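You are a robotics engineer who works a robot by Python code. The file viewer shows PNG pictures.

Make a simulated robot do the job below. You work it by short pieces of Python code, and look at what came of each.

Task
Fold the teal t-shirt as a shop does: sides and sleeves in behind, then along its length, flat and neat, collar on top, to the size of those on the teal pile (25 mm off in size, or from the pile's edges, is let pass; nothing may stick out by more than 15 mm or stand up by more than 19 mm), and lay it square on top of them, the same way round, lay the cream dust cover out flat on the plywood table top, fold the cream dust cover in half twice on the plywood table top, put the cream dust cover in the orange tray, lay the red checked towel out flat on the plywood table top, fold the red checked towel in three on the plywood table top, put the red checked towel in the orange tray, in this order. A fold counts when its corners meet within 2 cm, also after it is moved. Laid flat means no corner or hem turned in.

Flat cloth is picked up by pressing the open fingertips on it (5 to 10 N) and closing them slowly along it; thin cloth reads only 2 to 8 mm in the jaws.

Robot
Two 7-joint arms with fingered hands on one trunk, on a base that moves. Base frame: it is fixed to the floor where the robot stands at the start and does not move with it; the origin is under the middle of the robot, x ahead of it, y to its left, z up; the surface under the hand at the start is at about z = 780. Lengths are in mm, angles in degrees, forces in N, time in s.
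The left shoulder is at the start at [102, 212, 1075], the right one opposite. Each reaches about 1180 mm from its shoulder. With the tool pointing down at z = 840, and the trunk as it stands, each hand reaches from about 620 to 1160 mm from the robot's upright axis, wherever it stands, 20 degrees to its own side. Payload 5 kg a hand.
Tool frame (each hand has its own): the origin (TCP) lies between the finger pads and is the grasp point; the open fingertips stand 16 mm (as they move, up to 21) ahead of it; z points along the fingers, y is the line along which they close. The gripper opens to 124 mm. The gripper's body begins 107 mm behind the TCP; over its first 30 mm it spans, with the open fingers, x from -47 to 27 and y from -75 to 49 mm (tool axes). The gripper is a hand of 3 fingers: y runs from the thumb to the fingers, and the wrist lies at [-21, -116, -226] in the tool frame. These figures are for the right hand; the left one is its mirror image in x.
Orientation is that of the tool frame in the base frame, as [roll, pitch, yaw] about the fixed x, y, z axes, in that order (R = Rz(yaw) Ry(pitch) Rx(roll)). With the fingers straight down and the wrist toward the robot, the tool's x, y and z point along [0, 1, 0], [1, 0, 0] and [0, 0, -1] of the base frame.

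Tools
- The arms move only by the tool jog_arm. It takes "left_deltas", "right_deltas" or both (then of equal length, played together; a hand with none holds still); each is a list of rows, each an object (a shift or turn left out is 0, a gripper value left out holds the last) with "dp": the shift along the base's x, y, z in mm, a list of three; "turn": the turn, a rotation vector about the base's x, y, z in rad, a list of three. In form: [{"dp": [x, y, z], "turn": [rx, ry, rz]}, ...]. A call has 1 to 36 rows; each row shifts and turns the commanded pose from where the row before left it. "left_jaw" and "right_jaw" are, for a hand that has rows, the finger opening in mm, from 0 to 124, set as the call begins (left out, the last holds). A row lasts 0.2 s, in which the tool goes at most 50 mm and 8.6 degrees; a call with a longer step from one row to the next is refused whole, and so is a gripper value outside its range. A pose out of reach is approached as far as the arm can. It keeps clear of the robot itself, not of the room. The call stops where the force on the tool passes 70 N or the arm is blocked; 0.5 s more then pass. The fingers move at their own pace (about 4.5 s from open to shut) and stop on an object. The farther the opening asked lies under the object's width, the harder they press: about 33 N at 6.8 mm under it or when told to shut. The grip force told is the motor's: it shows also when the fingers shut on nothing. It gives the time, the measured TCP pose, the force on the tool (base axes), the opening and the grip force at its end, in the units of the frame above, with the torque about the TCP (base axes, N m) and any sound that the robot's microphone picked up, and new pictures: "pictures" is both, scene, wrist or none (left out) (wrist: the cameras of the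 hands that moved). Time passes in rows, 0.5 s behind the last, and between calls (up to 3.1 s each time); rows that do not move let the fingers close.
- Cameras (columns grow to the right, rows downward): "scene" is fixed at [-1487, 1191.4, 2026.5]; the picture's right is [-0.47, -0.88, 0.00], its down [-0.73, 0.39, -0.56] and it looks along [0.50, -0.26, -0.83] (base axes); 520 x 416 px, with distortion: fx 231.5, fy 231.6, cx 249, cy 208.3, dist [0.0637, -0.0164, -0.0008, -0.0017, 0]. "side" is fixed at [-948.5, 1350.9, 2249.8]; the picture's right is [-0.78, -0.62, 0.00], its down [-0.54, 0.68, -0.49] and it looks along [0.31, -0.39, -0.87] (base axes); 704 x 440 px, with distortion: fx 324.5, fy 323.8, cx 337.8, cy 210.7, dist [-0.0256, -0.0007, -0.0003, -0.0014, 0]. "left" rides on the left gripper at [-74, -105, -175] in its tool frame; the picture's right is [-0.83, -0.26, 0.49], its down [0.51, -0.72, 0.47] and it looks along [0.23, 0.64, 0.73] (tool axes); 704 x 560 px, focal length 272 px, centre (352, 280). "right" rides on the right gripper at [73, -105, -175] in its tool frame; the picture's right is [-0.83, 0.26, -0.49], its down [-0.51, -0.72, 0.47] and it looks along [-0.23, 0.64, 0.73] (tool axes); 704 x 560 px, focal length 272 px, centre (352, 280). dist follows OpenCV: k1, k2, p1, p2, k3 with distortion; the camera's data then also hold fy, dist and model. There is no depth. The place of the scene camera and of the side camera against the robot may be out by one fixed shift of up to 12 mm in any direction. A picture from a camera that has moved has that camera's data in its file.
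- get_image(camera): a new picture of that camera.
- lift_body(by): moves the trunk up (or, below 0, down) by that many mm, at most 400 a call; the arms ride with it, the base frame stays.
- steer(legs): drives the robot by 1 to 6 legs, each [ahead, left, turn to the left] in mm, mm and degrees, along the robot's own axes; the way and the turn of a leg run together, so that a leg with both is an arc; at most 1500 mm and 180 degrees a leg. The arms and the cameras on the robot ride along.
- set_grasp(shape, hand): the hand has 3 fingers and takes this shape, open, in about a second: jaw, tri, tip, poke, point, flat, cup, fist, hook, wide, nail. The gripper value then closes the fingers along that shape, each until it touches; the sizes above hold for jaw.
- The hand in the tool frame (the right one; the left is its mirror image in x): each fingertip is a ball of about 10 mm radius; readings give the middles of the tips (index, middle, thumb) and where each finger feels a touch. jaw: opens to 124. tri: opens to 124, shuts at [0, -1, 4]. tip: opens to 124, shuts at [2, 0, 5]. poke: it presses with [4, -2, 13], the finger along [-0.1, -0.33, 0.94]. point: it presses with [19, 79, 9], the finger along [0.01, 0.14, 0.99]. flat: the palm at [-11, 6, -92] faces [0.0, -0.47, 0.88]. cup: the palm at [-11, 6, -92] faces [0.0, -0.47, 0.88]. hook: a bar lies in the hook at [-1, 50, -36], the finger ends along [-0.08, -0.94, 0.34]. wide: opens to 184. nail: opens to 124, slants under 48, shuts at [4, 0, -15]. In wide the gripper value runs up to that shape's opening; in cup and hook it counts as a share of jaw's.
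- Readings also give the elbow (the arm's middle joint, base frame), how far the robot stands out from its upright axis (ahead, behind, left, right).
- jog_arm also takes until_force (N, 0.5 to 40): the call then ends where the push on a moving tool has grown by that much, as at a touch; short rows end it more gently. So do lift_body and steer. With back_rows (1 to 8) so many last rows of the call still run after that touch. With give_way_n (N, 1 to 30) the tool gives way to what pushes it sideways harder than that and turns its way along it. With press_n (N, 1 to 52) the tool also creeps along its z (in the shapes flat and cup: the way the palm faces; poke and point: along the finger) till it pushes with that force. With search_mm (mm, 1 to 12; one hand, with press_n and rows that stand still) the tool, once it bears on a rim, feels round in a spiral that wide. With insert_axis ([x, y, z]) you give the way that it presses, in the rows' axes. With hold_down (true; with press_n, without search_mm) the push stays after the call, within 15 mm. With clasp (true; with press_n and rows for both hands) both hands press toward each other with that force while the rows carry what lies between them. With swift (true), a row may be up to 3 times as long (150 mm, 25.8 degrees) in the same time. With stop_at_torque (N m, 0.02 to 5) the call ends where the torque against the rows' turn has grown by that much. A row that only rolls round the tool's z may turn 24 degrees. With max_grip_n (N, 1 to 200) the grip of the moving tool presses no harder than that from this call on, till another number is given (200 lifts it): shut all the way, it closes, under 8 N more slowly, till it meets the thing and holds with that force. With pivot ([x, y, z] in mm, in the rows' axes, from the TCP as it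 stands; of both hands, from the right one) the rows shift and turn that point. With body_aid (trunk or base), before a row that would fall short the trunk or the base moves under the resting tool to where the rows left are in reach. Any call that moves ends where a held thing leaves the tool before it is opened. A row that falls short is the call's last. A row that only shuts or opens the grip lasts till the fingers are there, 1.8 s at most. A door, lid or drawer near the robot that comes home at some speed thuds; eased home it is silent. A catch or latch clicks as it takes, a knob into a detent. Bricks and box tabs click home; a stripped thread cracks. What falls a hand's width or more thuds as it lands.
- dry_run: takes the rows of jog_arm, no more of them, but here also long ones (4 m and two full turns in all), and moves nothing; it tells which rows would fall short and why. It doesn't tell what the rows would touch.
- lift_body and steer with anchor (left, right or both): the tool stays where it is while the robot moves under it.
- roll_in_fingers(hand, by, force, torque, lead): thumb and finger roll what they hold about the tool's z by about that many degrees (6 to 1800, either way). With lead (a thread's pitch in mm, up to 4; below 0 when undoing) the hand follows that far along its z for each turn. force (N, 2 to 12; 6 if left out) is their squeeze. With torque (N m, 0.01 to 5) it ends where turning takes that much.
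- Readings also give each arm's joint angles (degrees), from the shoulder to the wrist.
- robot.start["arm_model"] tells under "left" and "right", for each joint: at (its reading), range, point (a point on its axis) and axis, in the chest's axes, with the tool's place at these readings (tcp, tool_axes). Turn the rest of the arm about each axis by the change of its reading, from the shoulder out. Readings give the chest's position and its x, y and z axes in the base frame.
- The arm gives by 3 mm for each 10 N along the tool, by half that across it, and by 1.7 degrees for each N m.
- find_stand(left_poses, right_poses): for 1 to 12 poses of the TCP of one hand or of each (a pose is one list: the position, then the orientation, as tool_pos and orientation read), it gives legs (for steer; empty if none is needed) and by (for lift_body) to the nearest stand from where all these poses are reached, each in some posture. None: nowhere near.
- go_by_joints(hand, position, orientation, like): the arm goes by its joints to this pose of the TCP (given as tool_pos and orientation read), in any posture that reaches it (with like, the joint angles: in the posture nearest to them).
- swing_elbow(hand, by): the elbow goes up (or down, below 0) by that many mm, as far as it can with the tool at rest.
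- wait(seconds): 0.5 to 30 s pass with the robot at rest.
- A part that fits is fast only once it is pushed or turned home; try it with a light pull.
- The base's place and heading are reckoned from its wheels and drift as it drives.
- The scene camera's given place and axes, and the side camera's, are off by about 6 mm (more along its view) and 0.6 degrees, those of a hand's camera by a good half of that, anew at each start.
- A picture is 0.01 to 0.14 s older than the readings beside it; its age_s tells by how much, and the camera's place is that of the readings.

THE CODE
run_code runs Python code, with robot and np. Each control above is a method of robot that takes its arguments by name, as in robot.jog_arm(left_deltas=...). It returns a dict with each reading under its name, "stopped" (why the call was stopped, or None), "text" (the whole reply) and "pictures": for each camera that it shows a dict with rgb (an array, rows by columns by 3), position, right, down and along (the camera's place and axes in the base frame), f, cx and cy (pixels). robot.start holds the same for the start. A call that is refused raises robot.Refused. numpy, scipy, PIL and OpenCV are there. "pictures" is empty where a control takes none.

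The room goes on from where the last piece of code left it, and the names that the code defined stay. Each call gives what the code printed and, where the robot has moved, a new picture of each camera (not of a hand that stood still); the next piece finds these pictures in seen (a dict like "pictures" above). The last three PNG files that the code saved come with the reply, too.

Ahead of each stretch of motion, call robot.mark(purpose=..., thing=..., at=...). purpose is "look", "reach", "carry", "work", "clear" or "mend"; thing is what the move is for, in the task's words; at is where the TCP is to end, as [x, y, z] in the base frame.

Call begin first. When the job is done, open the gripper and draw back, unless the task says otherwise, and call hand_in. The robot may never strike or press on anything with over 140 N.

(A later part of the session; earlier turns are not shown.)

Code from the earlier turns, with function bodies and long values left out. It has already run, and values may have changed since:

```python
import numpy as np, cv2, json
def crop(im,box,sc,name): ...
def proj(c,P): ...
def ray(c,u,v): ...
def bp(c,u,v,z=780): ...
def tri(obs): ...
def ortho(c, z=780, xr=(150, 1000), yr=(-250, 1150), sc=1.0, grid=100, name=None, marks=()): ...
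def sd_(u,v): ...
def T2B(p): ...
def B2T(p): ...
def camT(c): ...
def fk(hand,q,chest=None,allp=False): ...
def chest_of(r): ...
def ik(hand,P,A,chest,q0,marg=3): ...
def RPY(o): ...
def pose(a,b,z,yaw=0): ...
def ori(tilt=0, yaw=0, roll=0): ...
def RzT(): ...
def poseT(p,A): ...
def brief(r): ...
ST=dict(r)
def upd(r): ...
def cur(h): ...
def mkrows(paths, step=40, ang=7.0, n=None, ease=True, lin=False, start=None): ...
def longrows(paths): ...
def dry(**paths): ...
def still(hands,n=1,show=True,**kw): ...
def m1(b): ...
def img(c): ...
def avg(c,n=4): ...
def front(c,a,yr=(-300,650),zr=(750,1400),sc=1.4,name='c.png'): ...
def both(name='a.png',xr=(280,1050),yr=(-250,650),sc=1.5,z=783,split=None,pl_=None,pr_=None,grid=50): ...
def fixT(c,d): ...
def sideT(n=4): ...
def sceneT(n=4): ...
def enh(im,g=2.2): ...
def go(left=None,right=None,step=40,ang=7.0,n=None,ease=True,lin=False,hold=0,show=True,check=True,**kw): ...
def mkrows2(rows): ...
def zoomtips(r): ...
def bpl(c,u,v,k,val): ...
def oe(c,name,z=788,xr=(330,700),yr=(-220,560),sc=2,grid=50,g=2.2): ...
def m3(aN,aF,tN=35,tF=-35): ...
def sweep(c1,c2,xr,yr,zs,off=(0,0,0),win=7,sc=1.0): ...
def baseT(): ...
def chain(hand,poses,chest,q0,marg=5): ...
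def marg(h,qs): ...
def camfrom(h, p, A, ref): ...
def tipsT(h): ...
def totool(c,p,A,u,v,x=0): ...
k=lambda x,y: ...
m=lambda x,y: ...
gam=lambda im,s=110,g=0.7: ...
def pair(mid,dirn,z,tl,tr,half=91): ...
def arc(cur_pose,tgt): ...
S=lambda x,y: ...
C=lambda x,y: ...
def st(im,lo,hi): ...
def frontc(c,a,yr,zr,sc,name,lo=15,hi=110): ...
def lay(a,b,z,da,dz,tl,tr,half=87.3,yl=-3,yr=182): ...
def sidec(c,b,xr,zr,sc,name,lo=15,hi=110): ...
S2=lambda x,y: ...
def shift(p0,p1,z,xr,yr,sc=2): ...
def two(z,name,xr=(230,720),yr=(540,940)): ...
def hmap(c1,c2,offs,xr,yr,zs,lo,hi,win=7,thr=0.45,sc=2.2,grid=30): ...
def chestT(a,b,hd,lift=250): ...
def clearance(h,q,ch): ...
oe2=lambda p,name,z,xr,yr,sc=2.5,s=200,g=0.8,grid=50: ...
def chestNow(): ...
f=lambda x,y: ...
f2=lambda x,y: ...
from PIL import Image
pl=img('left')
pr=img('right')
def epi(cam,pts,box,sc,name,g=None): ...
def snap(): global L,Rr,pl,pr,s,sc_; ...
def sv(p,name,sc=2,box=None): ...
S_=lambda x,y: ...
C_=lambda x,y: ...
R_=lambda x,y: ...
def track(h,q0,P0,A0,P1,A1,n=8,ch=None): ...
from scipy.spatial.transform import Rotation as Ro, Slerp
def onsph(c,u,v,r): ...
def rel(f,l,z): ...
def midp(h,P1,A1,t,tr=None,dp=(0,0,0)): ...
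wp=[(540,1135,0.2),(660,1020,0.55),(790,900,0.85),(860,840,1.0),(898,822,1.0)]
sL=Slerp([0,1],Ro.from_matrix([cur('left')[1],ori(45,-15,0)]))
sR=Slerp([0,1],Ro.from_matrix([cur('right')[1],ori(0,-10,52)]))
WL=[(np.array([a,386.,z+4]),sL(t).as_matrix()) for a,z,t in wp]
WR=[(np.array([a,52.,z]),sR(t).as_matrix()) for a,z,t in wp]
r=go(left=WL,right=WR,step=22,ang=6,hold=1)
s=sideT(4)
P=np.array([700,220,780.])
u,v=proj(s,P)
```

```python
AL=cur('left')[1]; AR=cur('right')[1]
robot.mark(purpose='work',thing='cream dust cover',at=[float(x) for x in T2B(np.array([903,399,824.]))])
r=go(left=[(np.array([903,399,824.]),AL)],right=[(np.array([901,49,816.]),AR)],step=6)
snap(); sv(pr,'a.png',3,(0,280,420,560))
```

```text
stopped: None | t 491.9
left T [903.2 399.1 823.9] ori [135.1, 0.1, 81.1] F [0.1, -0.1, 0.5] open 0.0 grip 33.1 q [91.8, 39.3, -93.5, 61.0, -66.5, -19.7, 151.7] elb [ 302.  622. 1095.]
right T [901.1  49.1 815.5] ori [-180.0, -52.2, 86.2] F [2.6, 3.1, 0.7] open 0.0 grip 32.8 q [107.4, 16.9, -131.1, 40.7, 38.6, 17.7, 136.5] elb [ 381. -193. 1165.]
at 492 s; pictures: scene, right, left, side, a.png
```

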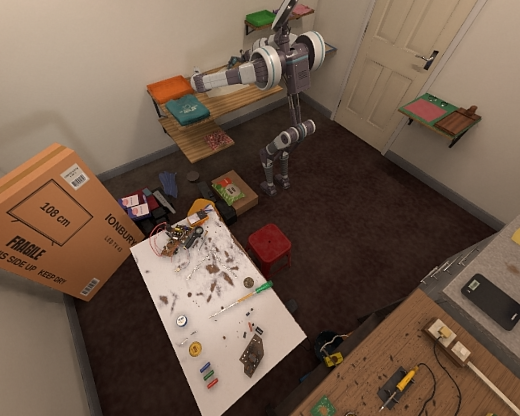

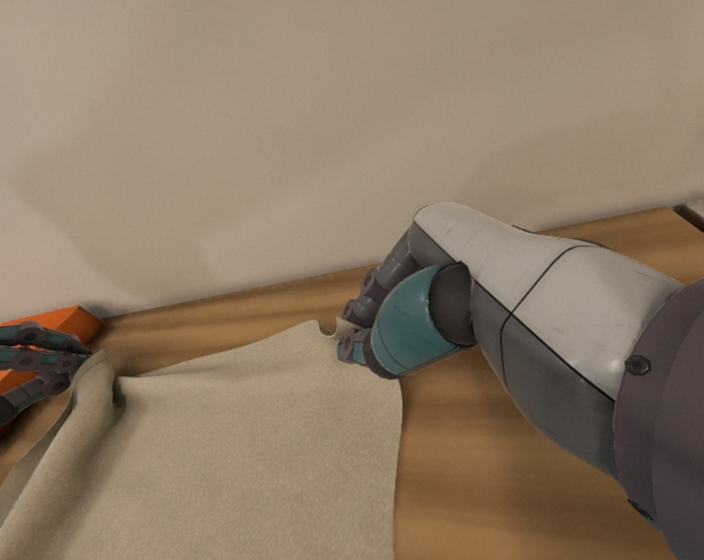

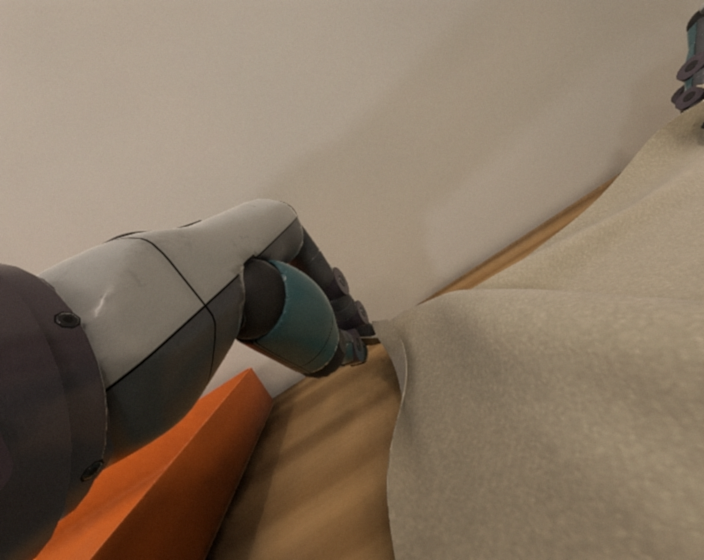

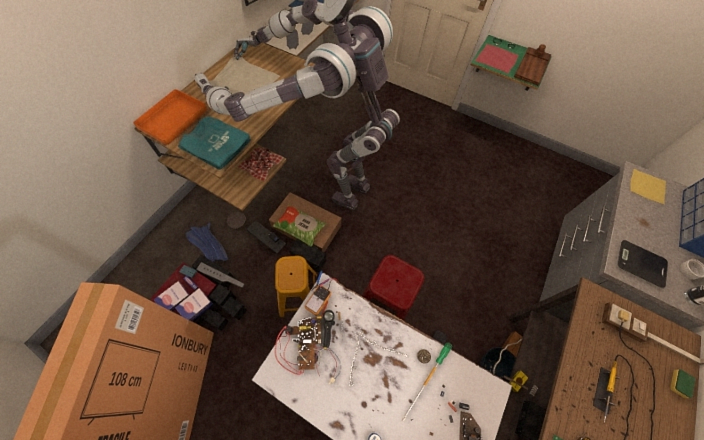

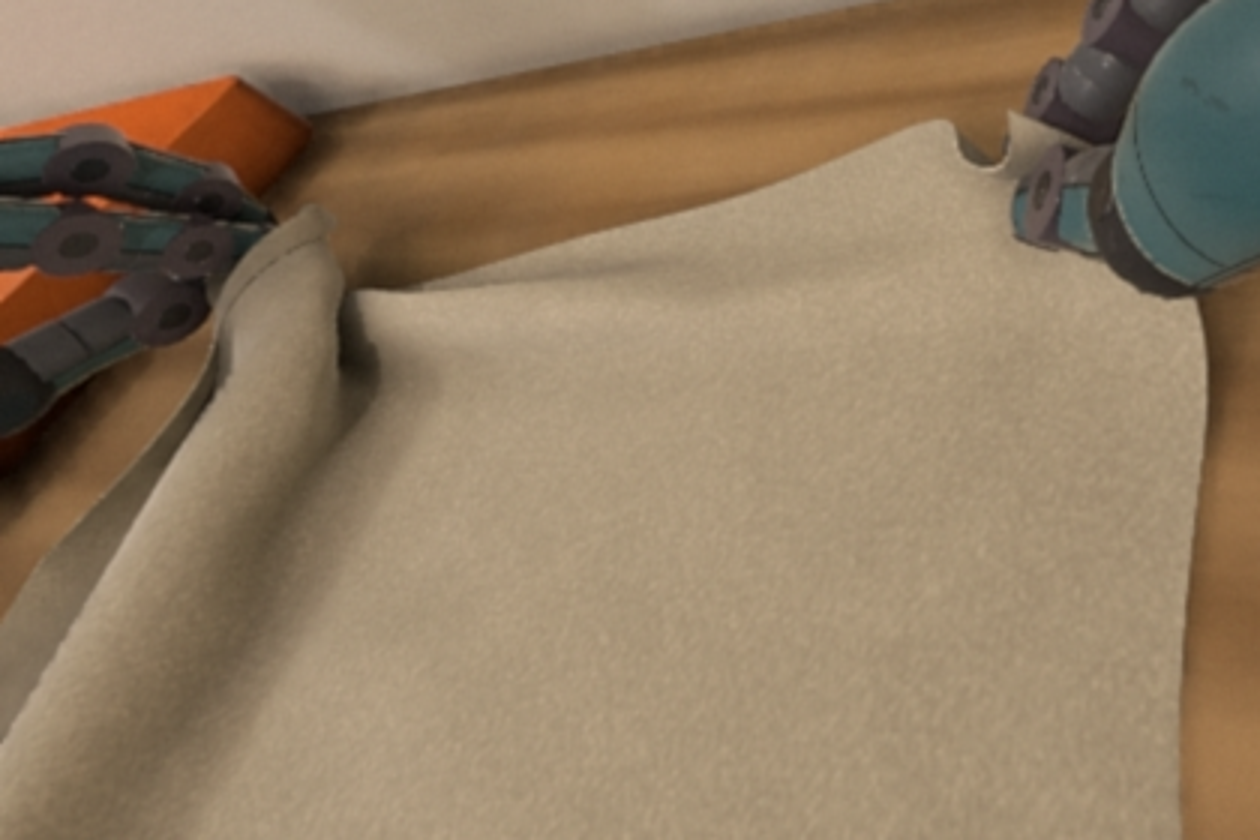

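```python
p0=cur('left')[0]
robot.mark(purpose='clear',thing='cream dust cover',at=[float(x) for x in T2B(np.array([880,440,885.]))])
sL=Slerp([0,1],Ro.from_matrix([AL,ori(25,-15,0)]))
r=go(left=[(p0+[1,4,4],AL),(p0+[0,25,25],sL(.3).as_matrix()),(np.array([880,440,885.]),sL(1).as_matrix())],n=11,left_jaw=34)
snap(); sv(pr,'a.png',3,(0,280,420,560)); sv(pl,'l.png')
```

```text
stopped: None | t 494.8
left T [881.  439.9 885. ] ori [154.9, -0.2, 81.3] F [0.5, 0.9, 0.2] open 35.4 grip 0.0 q [122.0, 38.8, -133.2, 68.5, -18.1, -8.8, 133.7] elb [ 333.  624. 1274.]
right T [901.2  49.  815.5] ori [180.0, -52.2, 86.1] F [2.5, 3.0, 0.8] open 0.0 grip 32.8 q [107.4, 16.9, -131.1, 40.7, 38.7, 17.7, 136.4] elb [ 381. -193. 1165.]
at 495 s; pictures: scene, left, side, a.png, l.png
```

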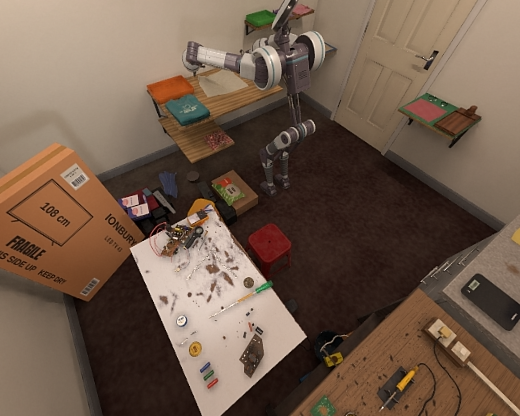

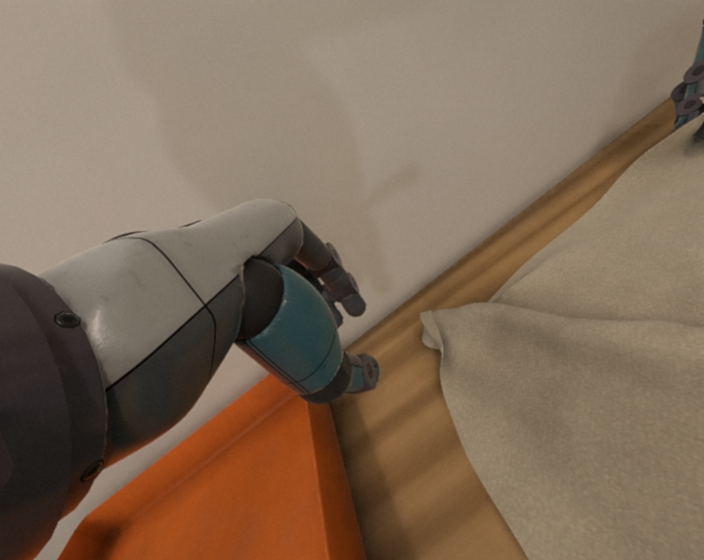

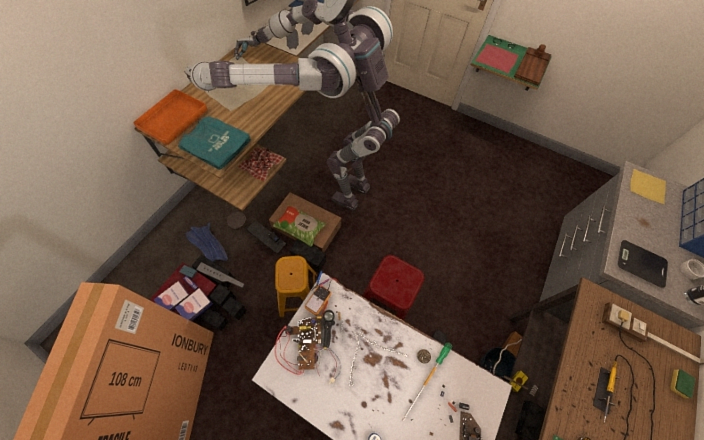

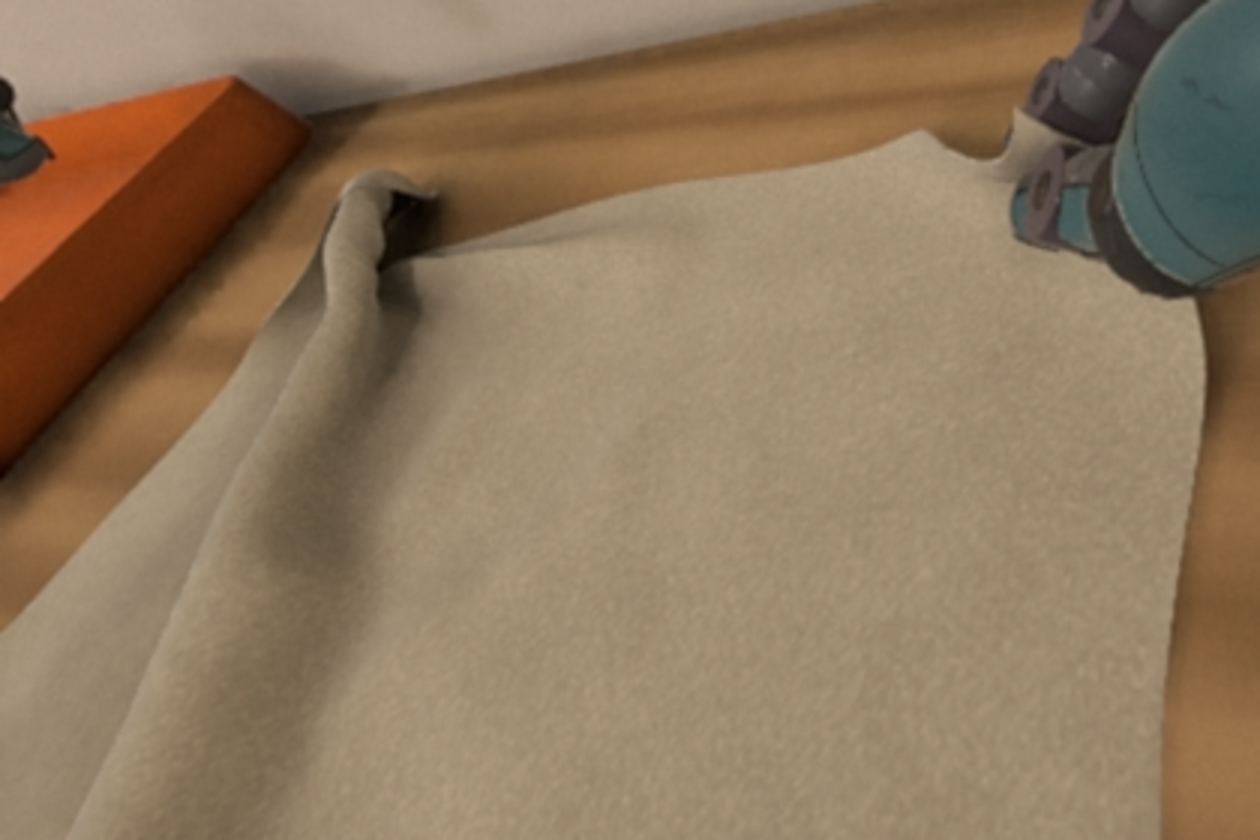

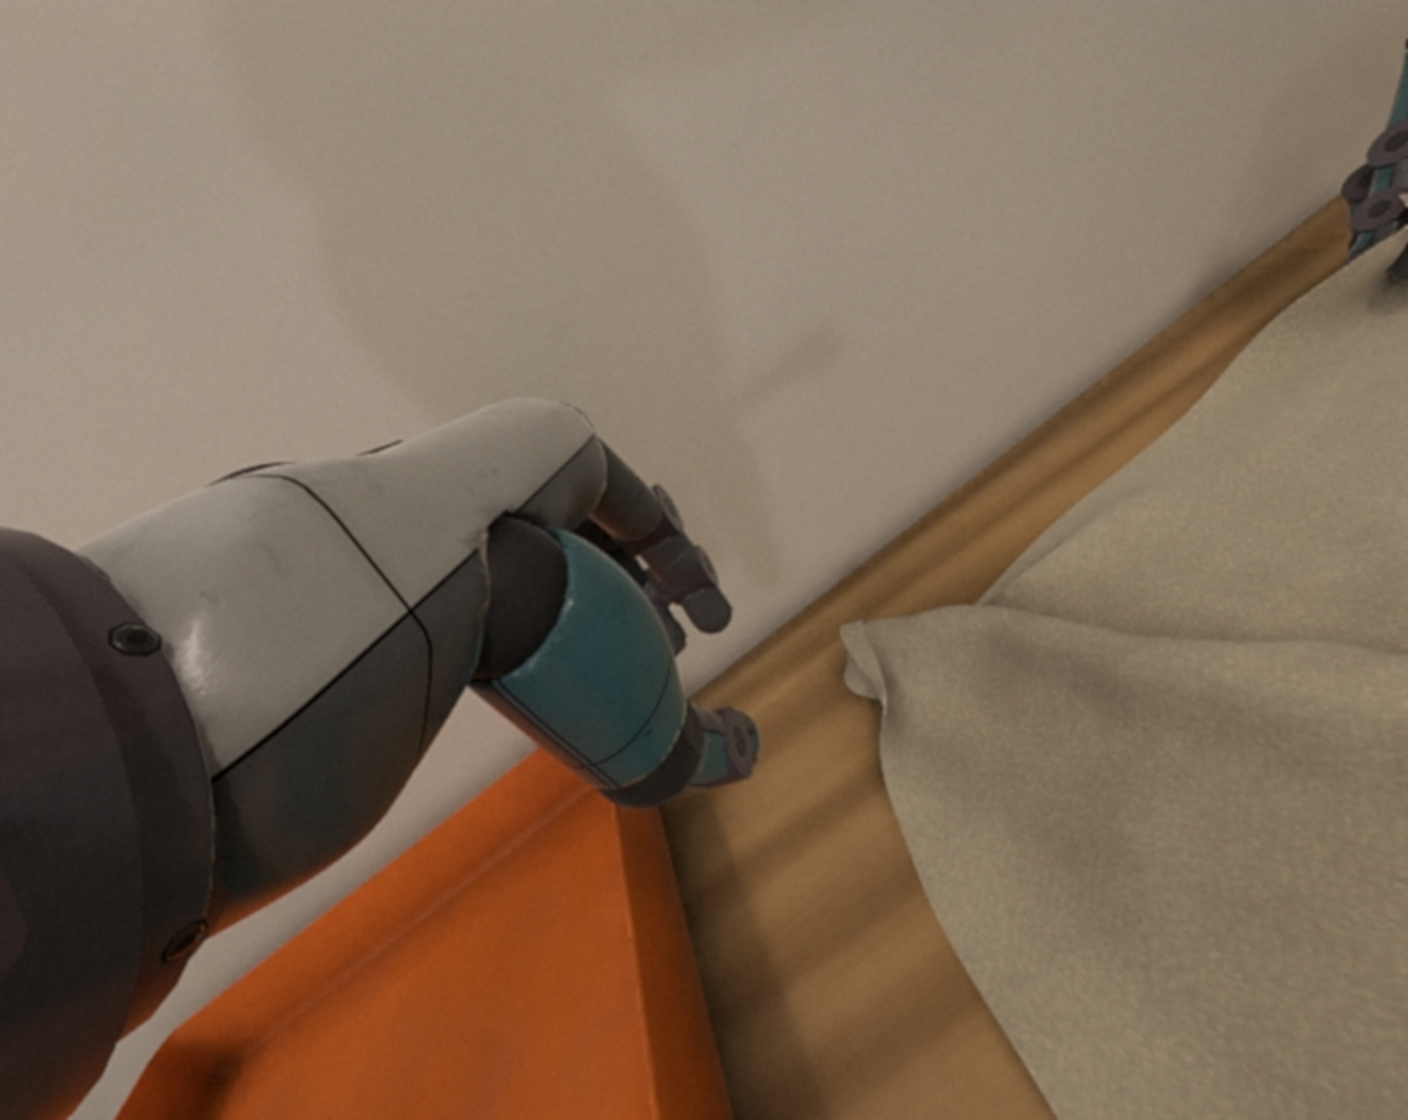

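```python
snap()
def av(c,n=3):
    p=img(c); a=np.mean([np.asarray(p['rgb']).astype(float)]+[np.asarray(img(c)['rgb']).astype(float) for _ in range(n-1)],0); p=dict(p); p['rgb']=a; return p
pl=av('left'); pr=av('right'); L=camT(pl); Rr=camT(pr)
def zoom(p,box,sc,name,s=170,g=0.9):
    a=np.asarray(p['rgb']).astype(float)
    I=Image.fromarray(np.clip(255*(a/s)**g,0,255).astype(np.uint8)).crop(box); I.resize((int(I.width*sc),int(I.height*sc)),Image.BICUBIC).save(name)
zoom(pl,(400,270,560,430),7,'l.png',150); zoom(pr,(70,315,200,445),8,'r.png',210)
for u,v in [(440,375),(445,400),(455,425),(470,460),(490,500),(528,560),(493,301),(520,268),(560,238)]:
    print((u,v),bp(L,u,v,783).round())
```

```text
(440, 375) [891. 399. 783.]
(445, 400) [866. 410. 783.]
(455, 425) [844. 416. 783.]
(470, 460) [817. 422. 783.]
(490, 500) [793. 426. 783.]
(528, 560) [763. 428. 783.]
(493, 301) [925. 304. 783.]
(520, 268) [940. 252. 783.]
(560, 238) [938. 196. 783.]
at 495 s; pictures: l.png, r.png
```

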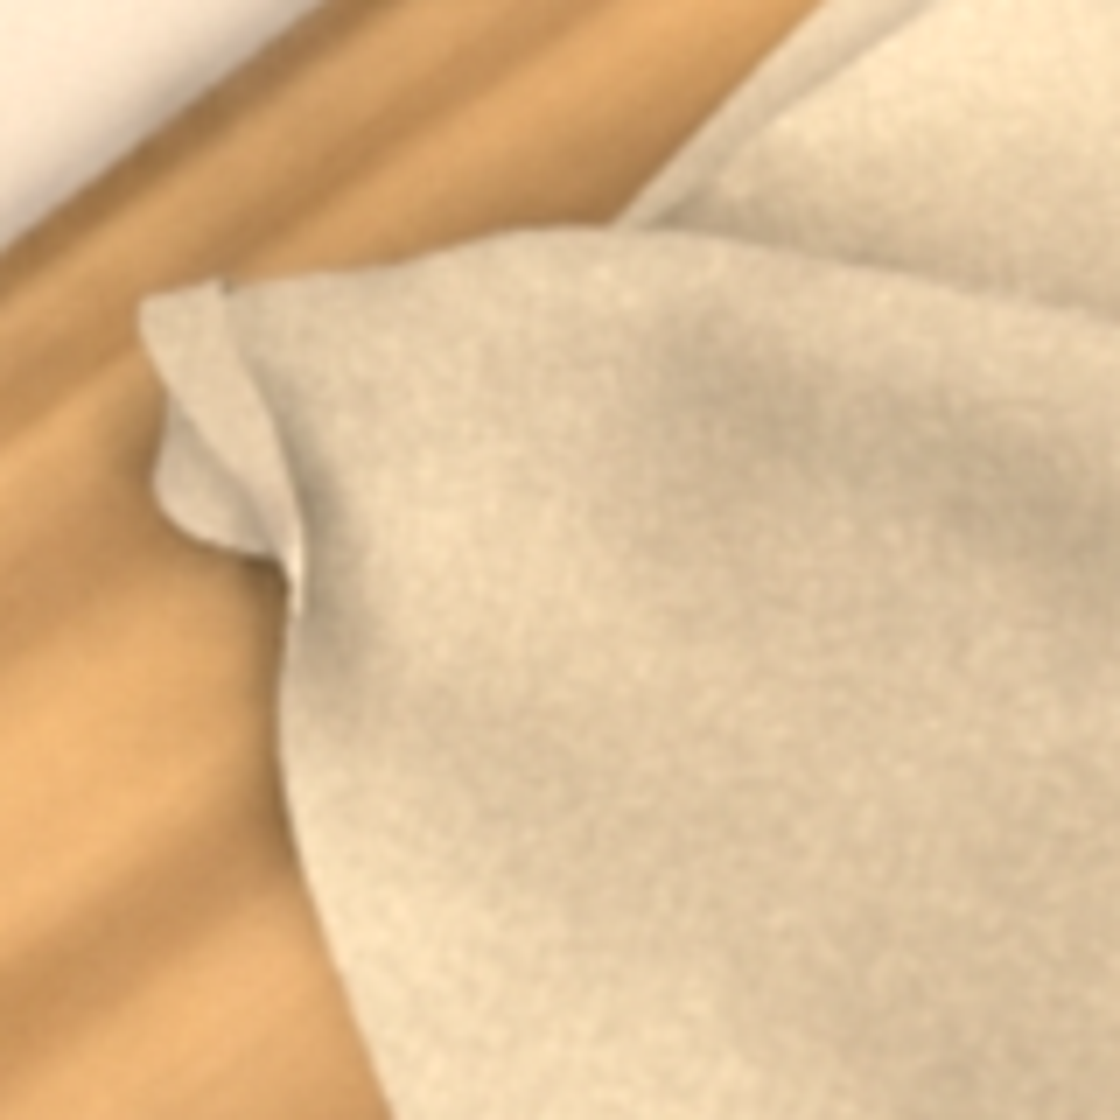

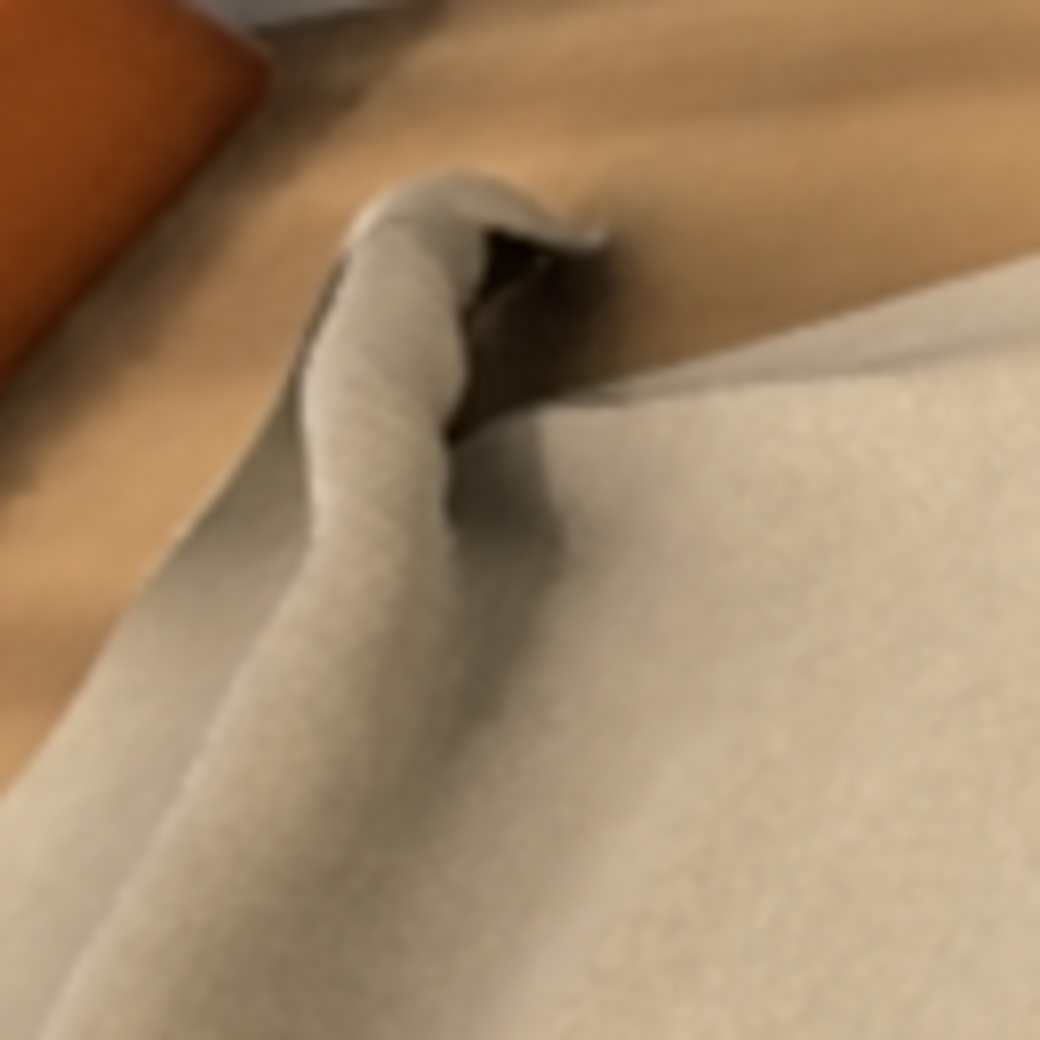

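```python
for u,v in [(140,383),(128,402),(110,430),(90,500),(60,560)]: print('foot',bp(Rr,u,v,783).round())
for u,v in [(108,365),(109,382),(97,405),(76,445),(24,560)]: print('crest',bp(Rr,u,v,803).round())
for u,v in [(93,381),(70,415),(0,490)]: print('edge',bp(Rr,u,v,783).round())
A1=ori(-1,-10,0)
robot.mark(purpose='work',thing='cream dust cover, smooth out the pleat',at=[float(x) for x in T2B(np.array([828,445,797.]))])
r=go(left=[(np.array([840,412,840.]),ori(6,-11,0)),(np.array([832,403,803.]),A1)],step=18,left_jaw=28)
r=still(['left'],5,press_n=4)
```

```text
foot [898. 332. 783.]
foot [876. 331. 783.]
foot [847. 330. 783.]
foot [792. 294. 783.]
foot [756. 286. 783.]
crest [915. 382. 803.]
crest [891. 353. 803.]
crest [865. 343. 803.]
crest [828. 329. 803.]
crest [755. 293. 803.]
edge [908. 432. 783.]
edge [865. 423. 783.]
edge [792. 442. 783.]
stopped: None | t 497.3
left T [831.1 402.5 803.6] ori [-178.9, -0.3, 86.3] F [0.3, 0.8, 0.5] open 28.2 grip 0.0 q [119.8, 30.8, -132.7, 62.5, 93.2, -23.2, 31.7] elb [ 367.  567. 1261.]
right T [901.7  49.3 816.1] ori [180.0, -52.2, 86.1] F [2.6, 2.7, 0.7] open 0.0 grip 32.6 q [107.5, 17.0, -131.1, 40.8, 38.7, 17.6, 136.4] elb [ 381. -194. 1165.]
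stopped: None | t 498.6
left T [831.2 402.7 798.3] ori [-179.1, -0.2, 86.4] F [0.2, 0.5, 3.9] open 28.5 grip 0.1 q [119.2, 30.7, -132.7, 62.1, 92.8, -22.7, 32.0] elb [ 368.  566. 1257.]
right T [900.9  49.1 816.1] ori [180.0, -52.2, 86.1] F [2.6, 2.8, 0.5] open 0.0 grip 32.7 q [107.4, 16.9, -131.1, 40.8, 38.7, 17.7, 136.4] elb [ 381. -193. 1165.]
at 499 s; pictures: scene, left, side
```

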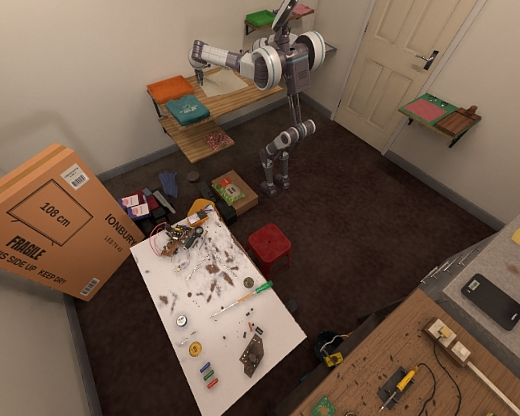

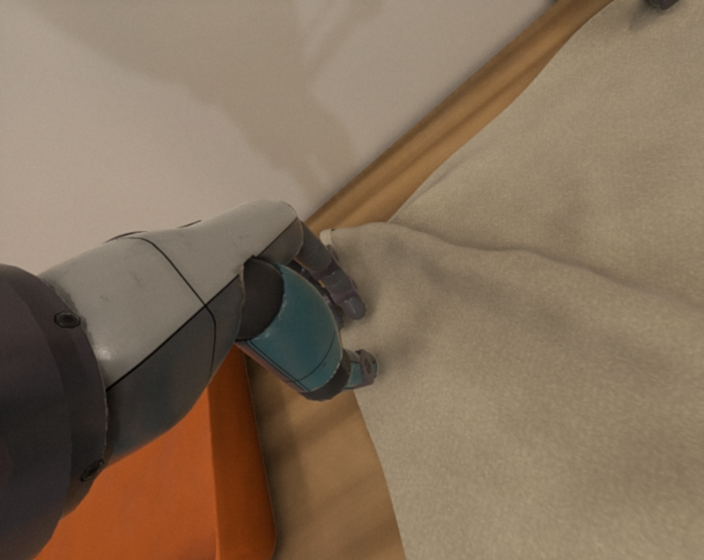

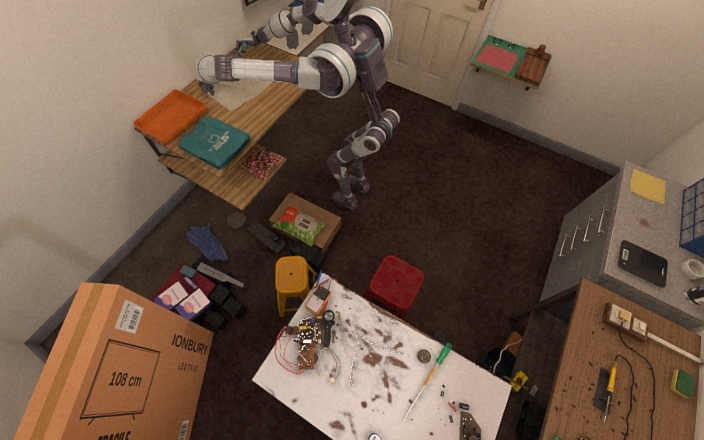

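```python
def dB(d): return [float(x) for x in (T2B(np.array(d,float))-T2B(np.zeros(3)))]
rows=[{'dp':dB([-0.7,5,0])} for _ in range(7)]
r=upd(robot.jog_arm(left_deltas=rows,press_n=4)); brief(r)
snap(); sv(pr,'a.png',3,(0,280,420,560)); sv(pl,'l.png')
```

```text
stopped: None | t 500.5
left T [826.8 438.1 798.1] ori [-179.1, -0.2, 86.3] F [0.8, 0.2, 3.6] open 29.4 grip 0.0 q [118.3, 34.0, -130.3, 62.1, 94.2, -23.1, 26.8] elb [ 356.  590. 1251.]
right T [901.   49.3 815.9] ori [180.0, -52.2, 86.1] F [2.5, 2.9, 0.6] open 0.0 grip 32.6 q [107.4, 16.9, -131.1, 40.8, 38.7, 17.7, 136.4] elb [ 381. -193. 1165.]
at 501 s; pictures: scene, left, side, a.png, l.png
```

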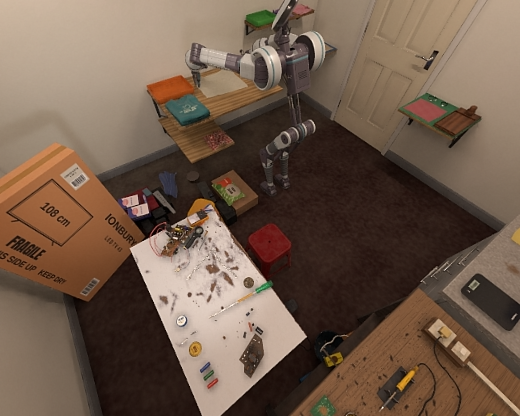

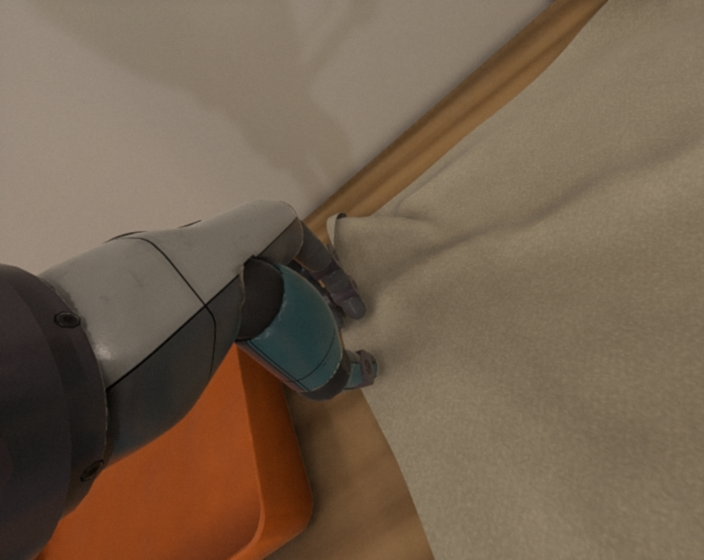

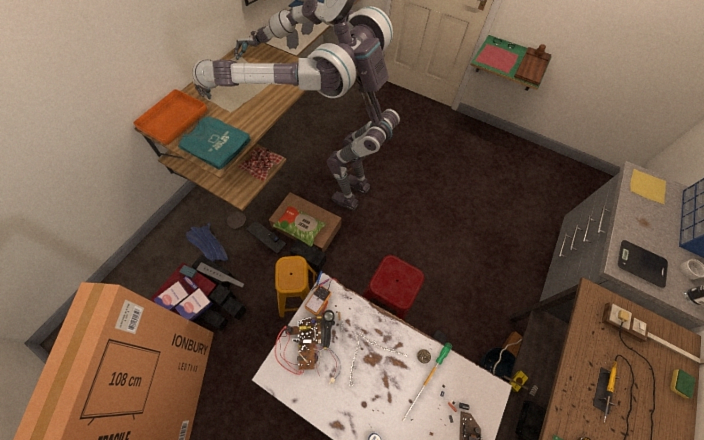

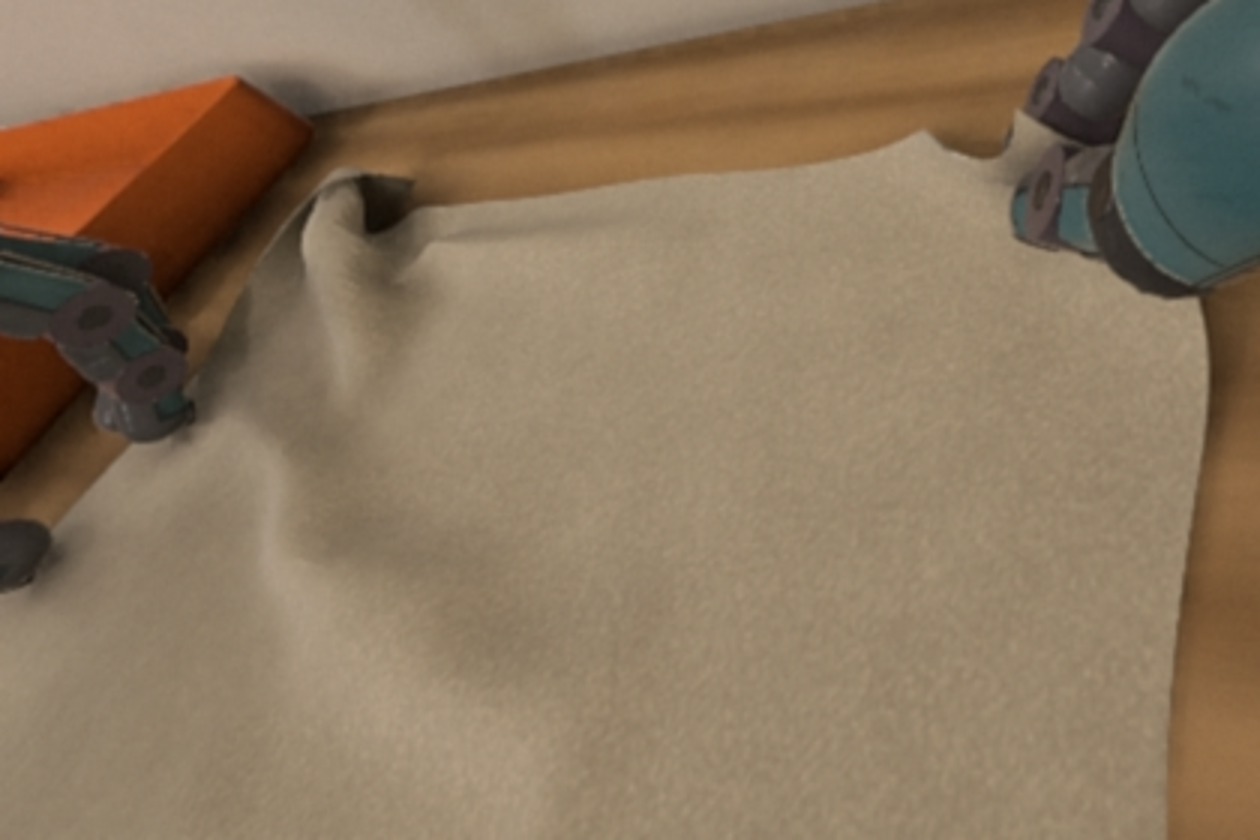

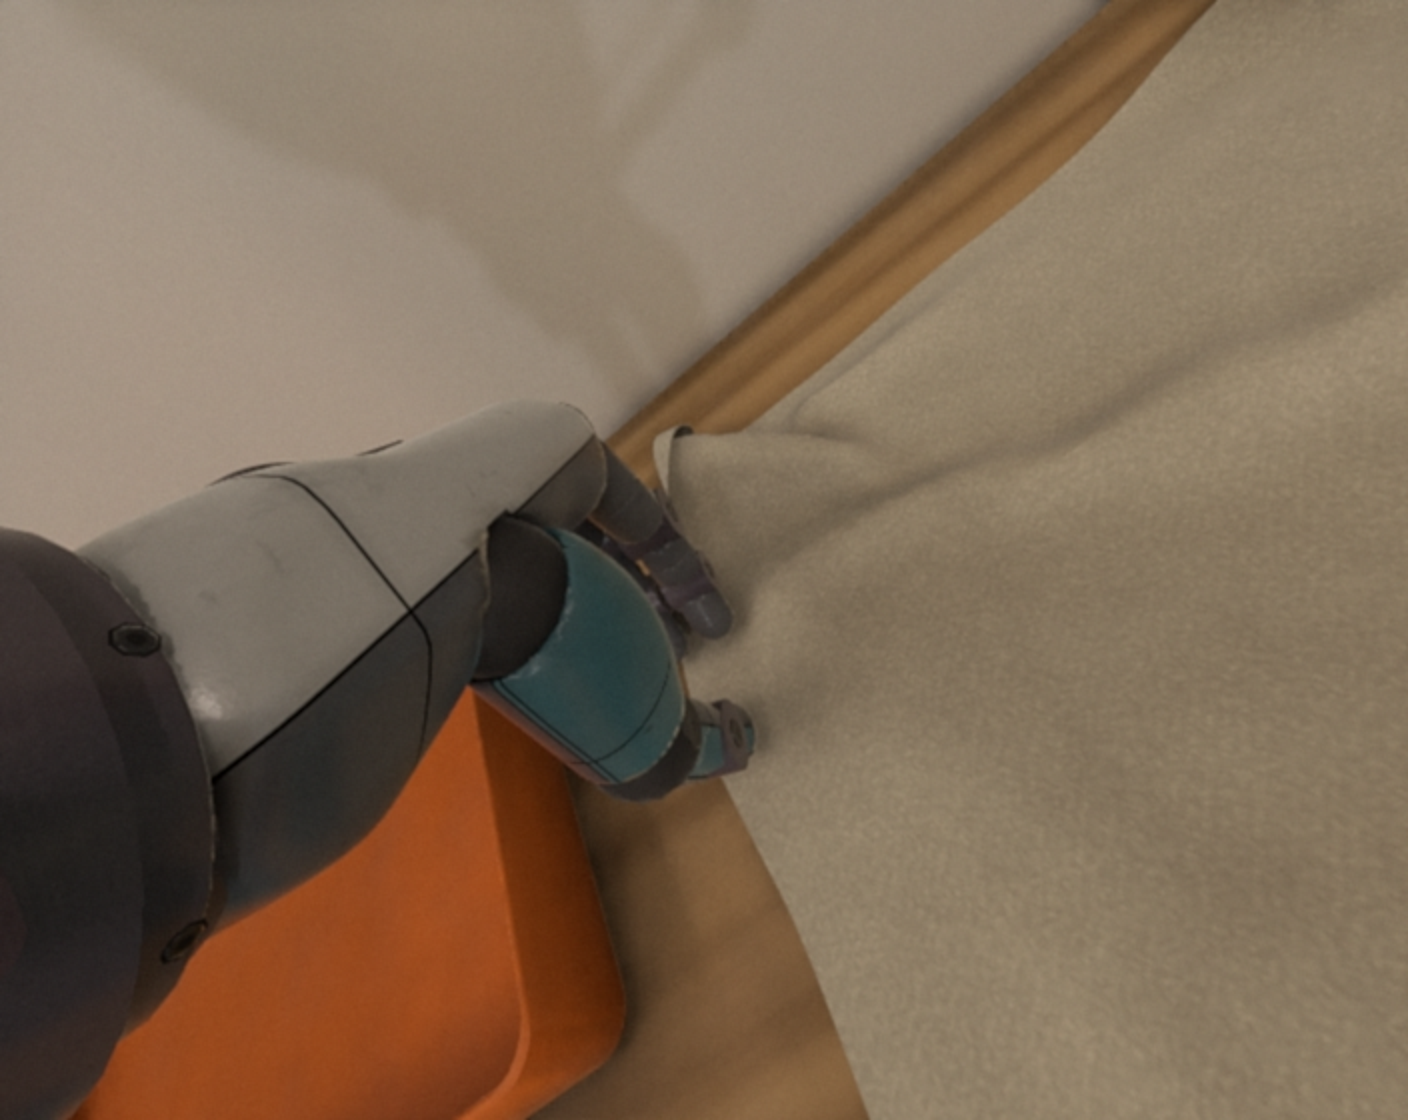

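```python
rows=[{'dp':dB([1.5,4.5,0])} for _ in range(4)]
r=upd(robot.jog_arm(left_deltas=rows,press_n=4)); brief(r)
snap(); sv(pr,'a.png',3,(0,280,420,560)); sv(pl,'l.png')
```

```text
stopped: None | t 501.8
left T [832.4 455.6 798.2] ori [-179.0, -0.2, 86.3] F [-0.4, -0.4, 4.8] open 28.5 grip 0.0 q [116.7, 34.9, -127.5, 59.6, 97.1, -24.2, 21.1] elb [ 352.  595. 1240.]
right T [900.9  49.2 816.2] ori [180.0, -52.2, 86.1] F [2.6, 3.0, 0.5] open 0.0 grip 32.8 q [107.4, 16.9, -131.1, 40.8, 38.7, 17.7, 136.4] elb [ 381. -193. 1165.]
at 502 s; pictures: scene, left, side, a.png, l.png
```

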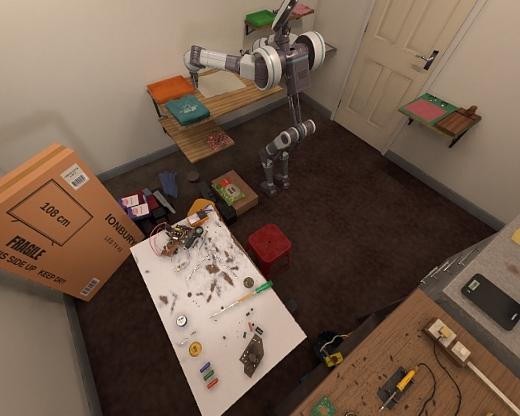

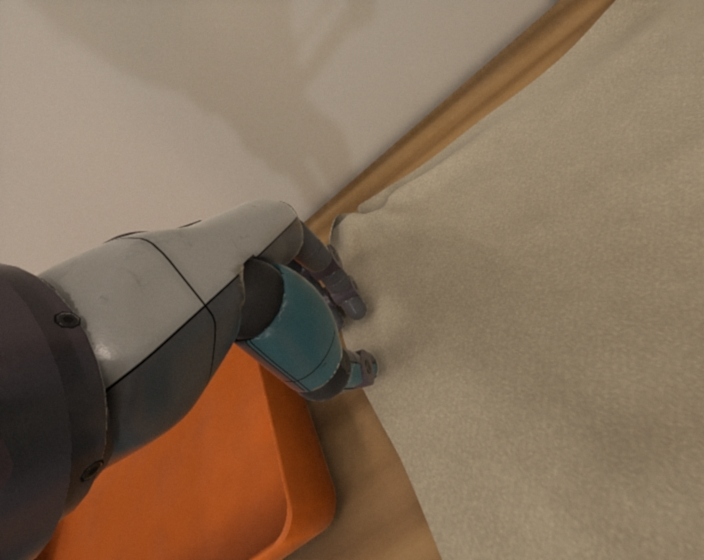

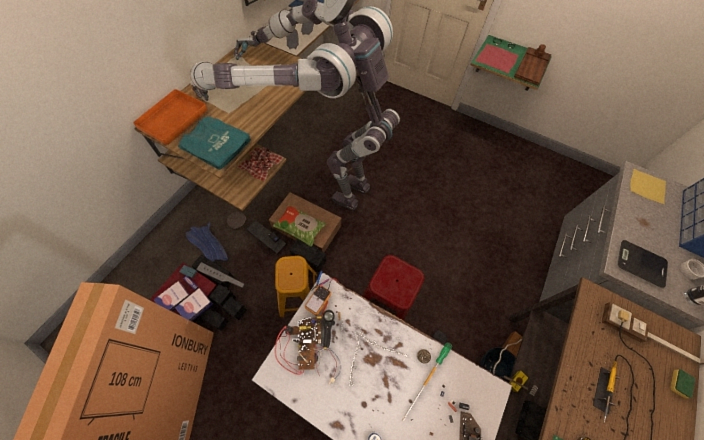

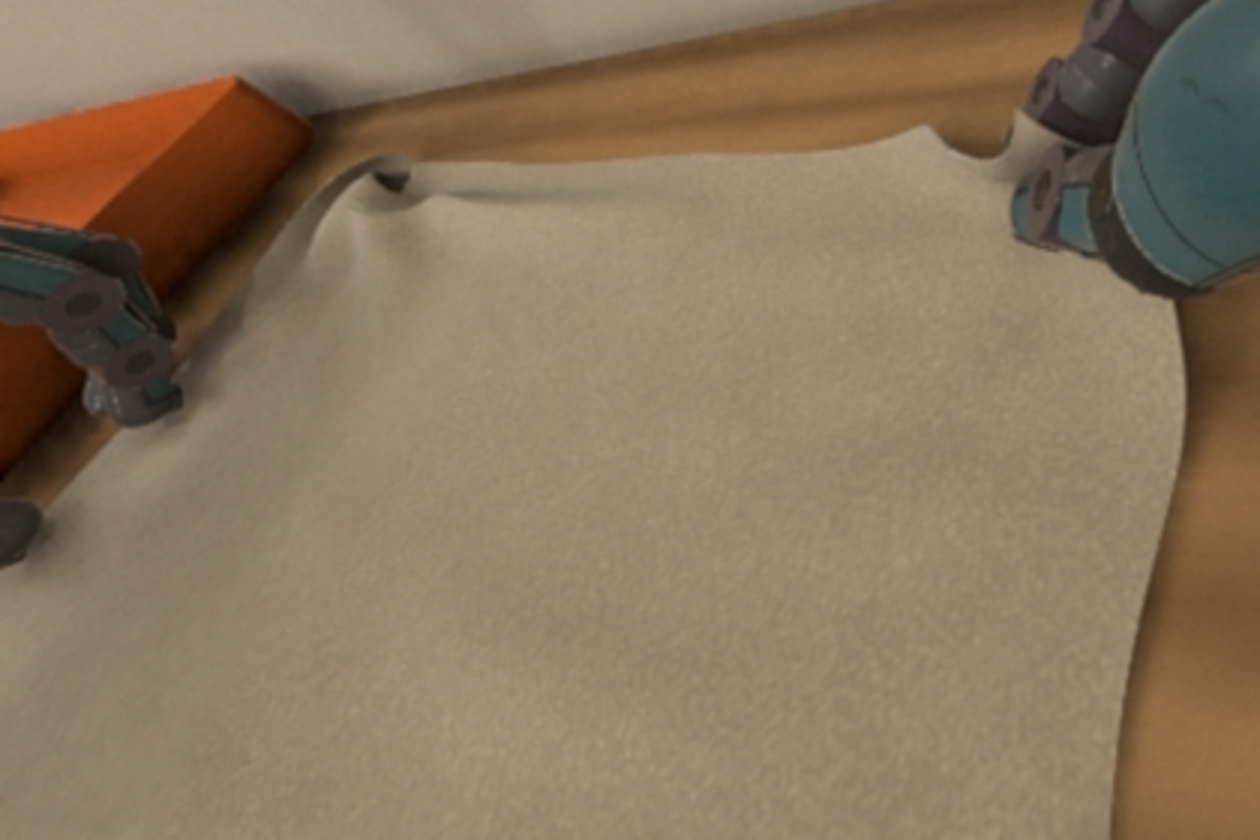

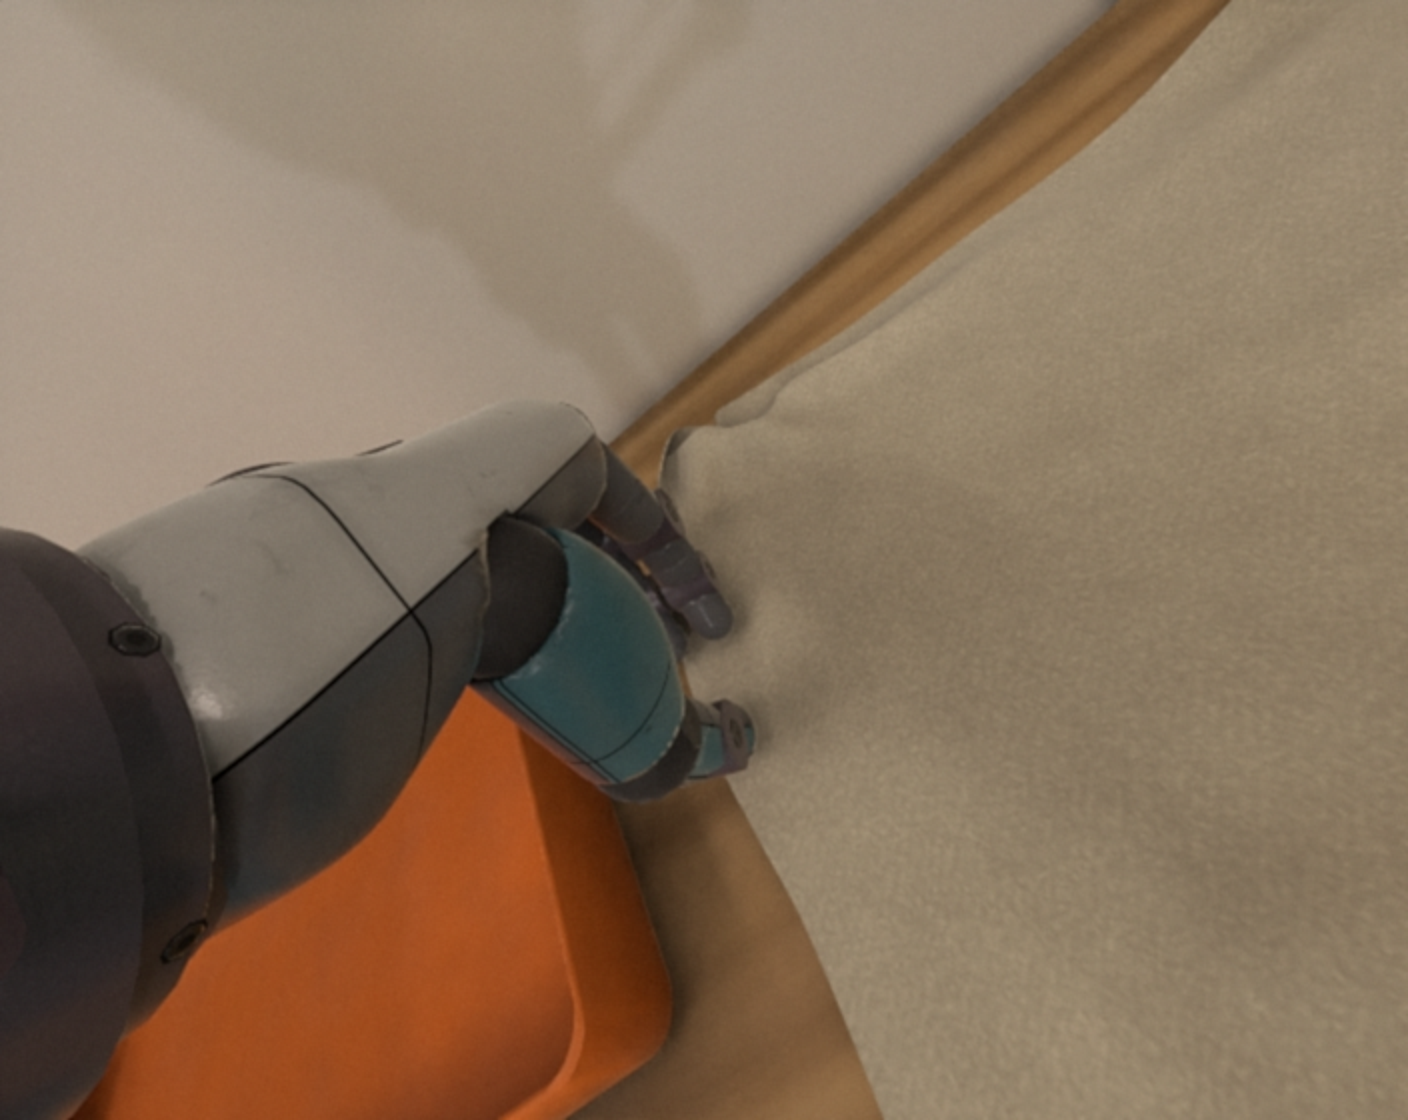

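```python
pl=av('left',4); pr=av('right',4); L=camT(pl); Rr=camT(pr)
zoom(pl,(305,170,425,290),9,'l.png',150); zoom(pr,(70,310,180,400),11,'r.png',210)
```

```text
at 502 s; pictures: l.png, r.png
```

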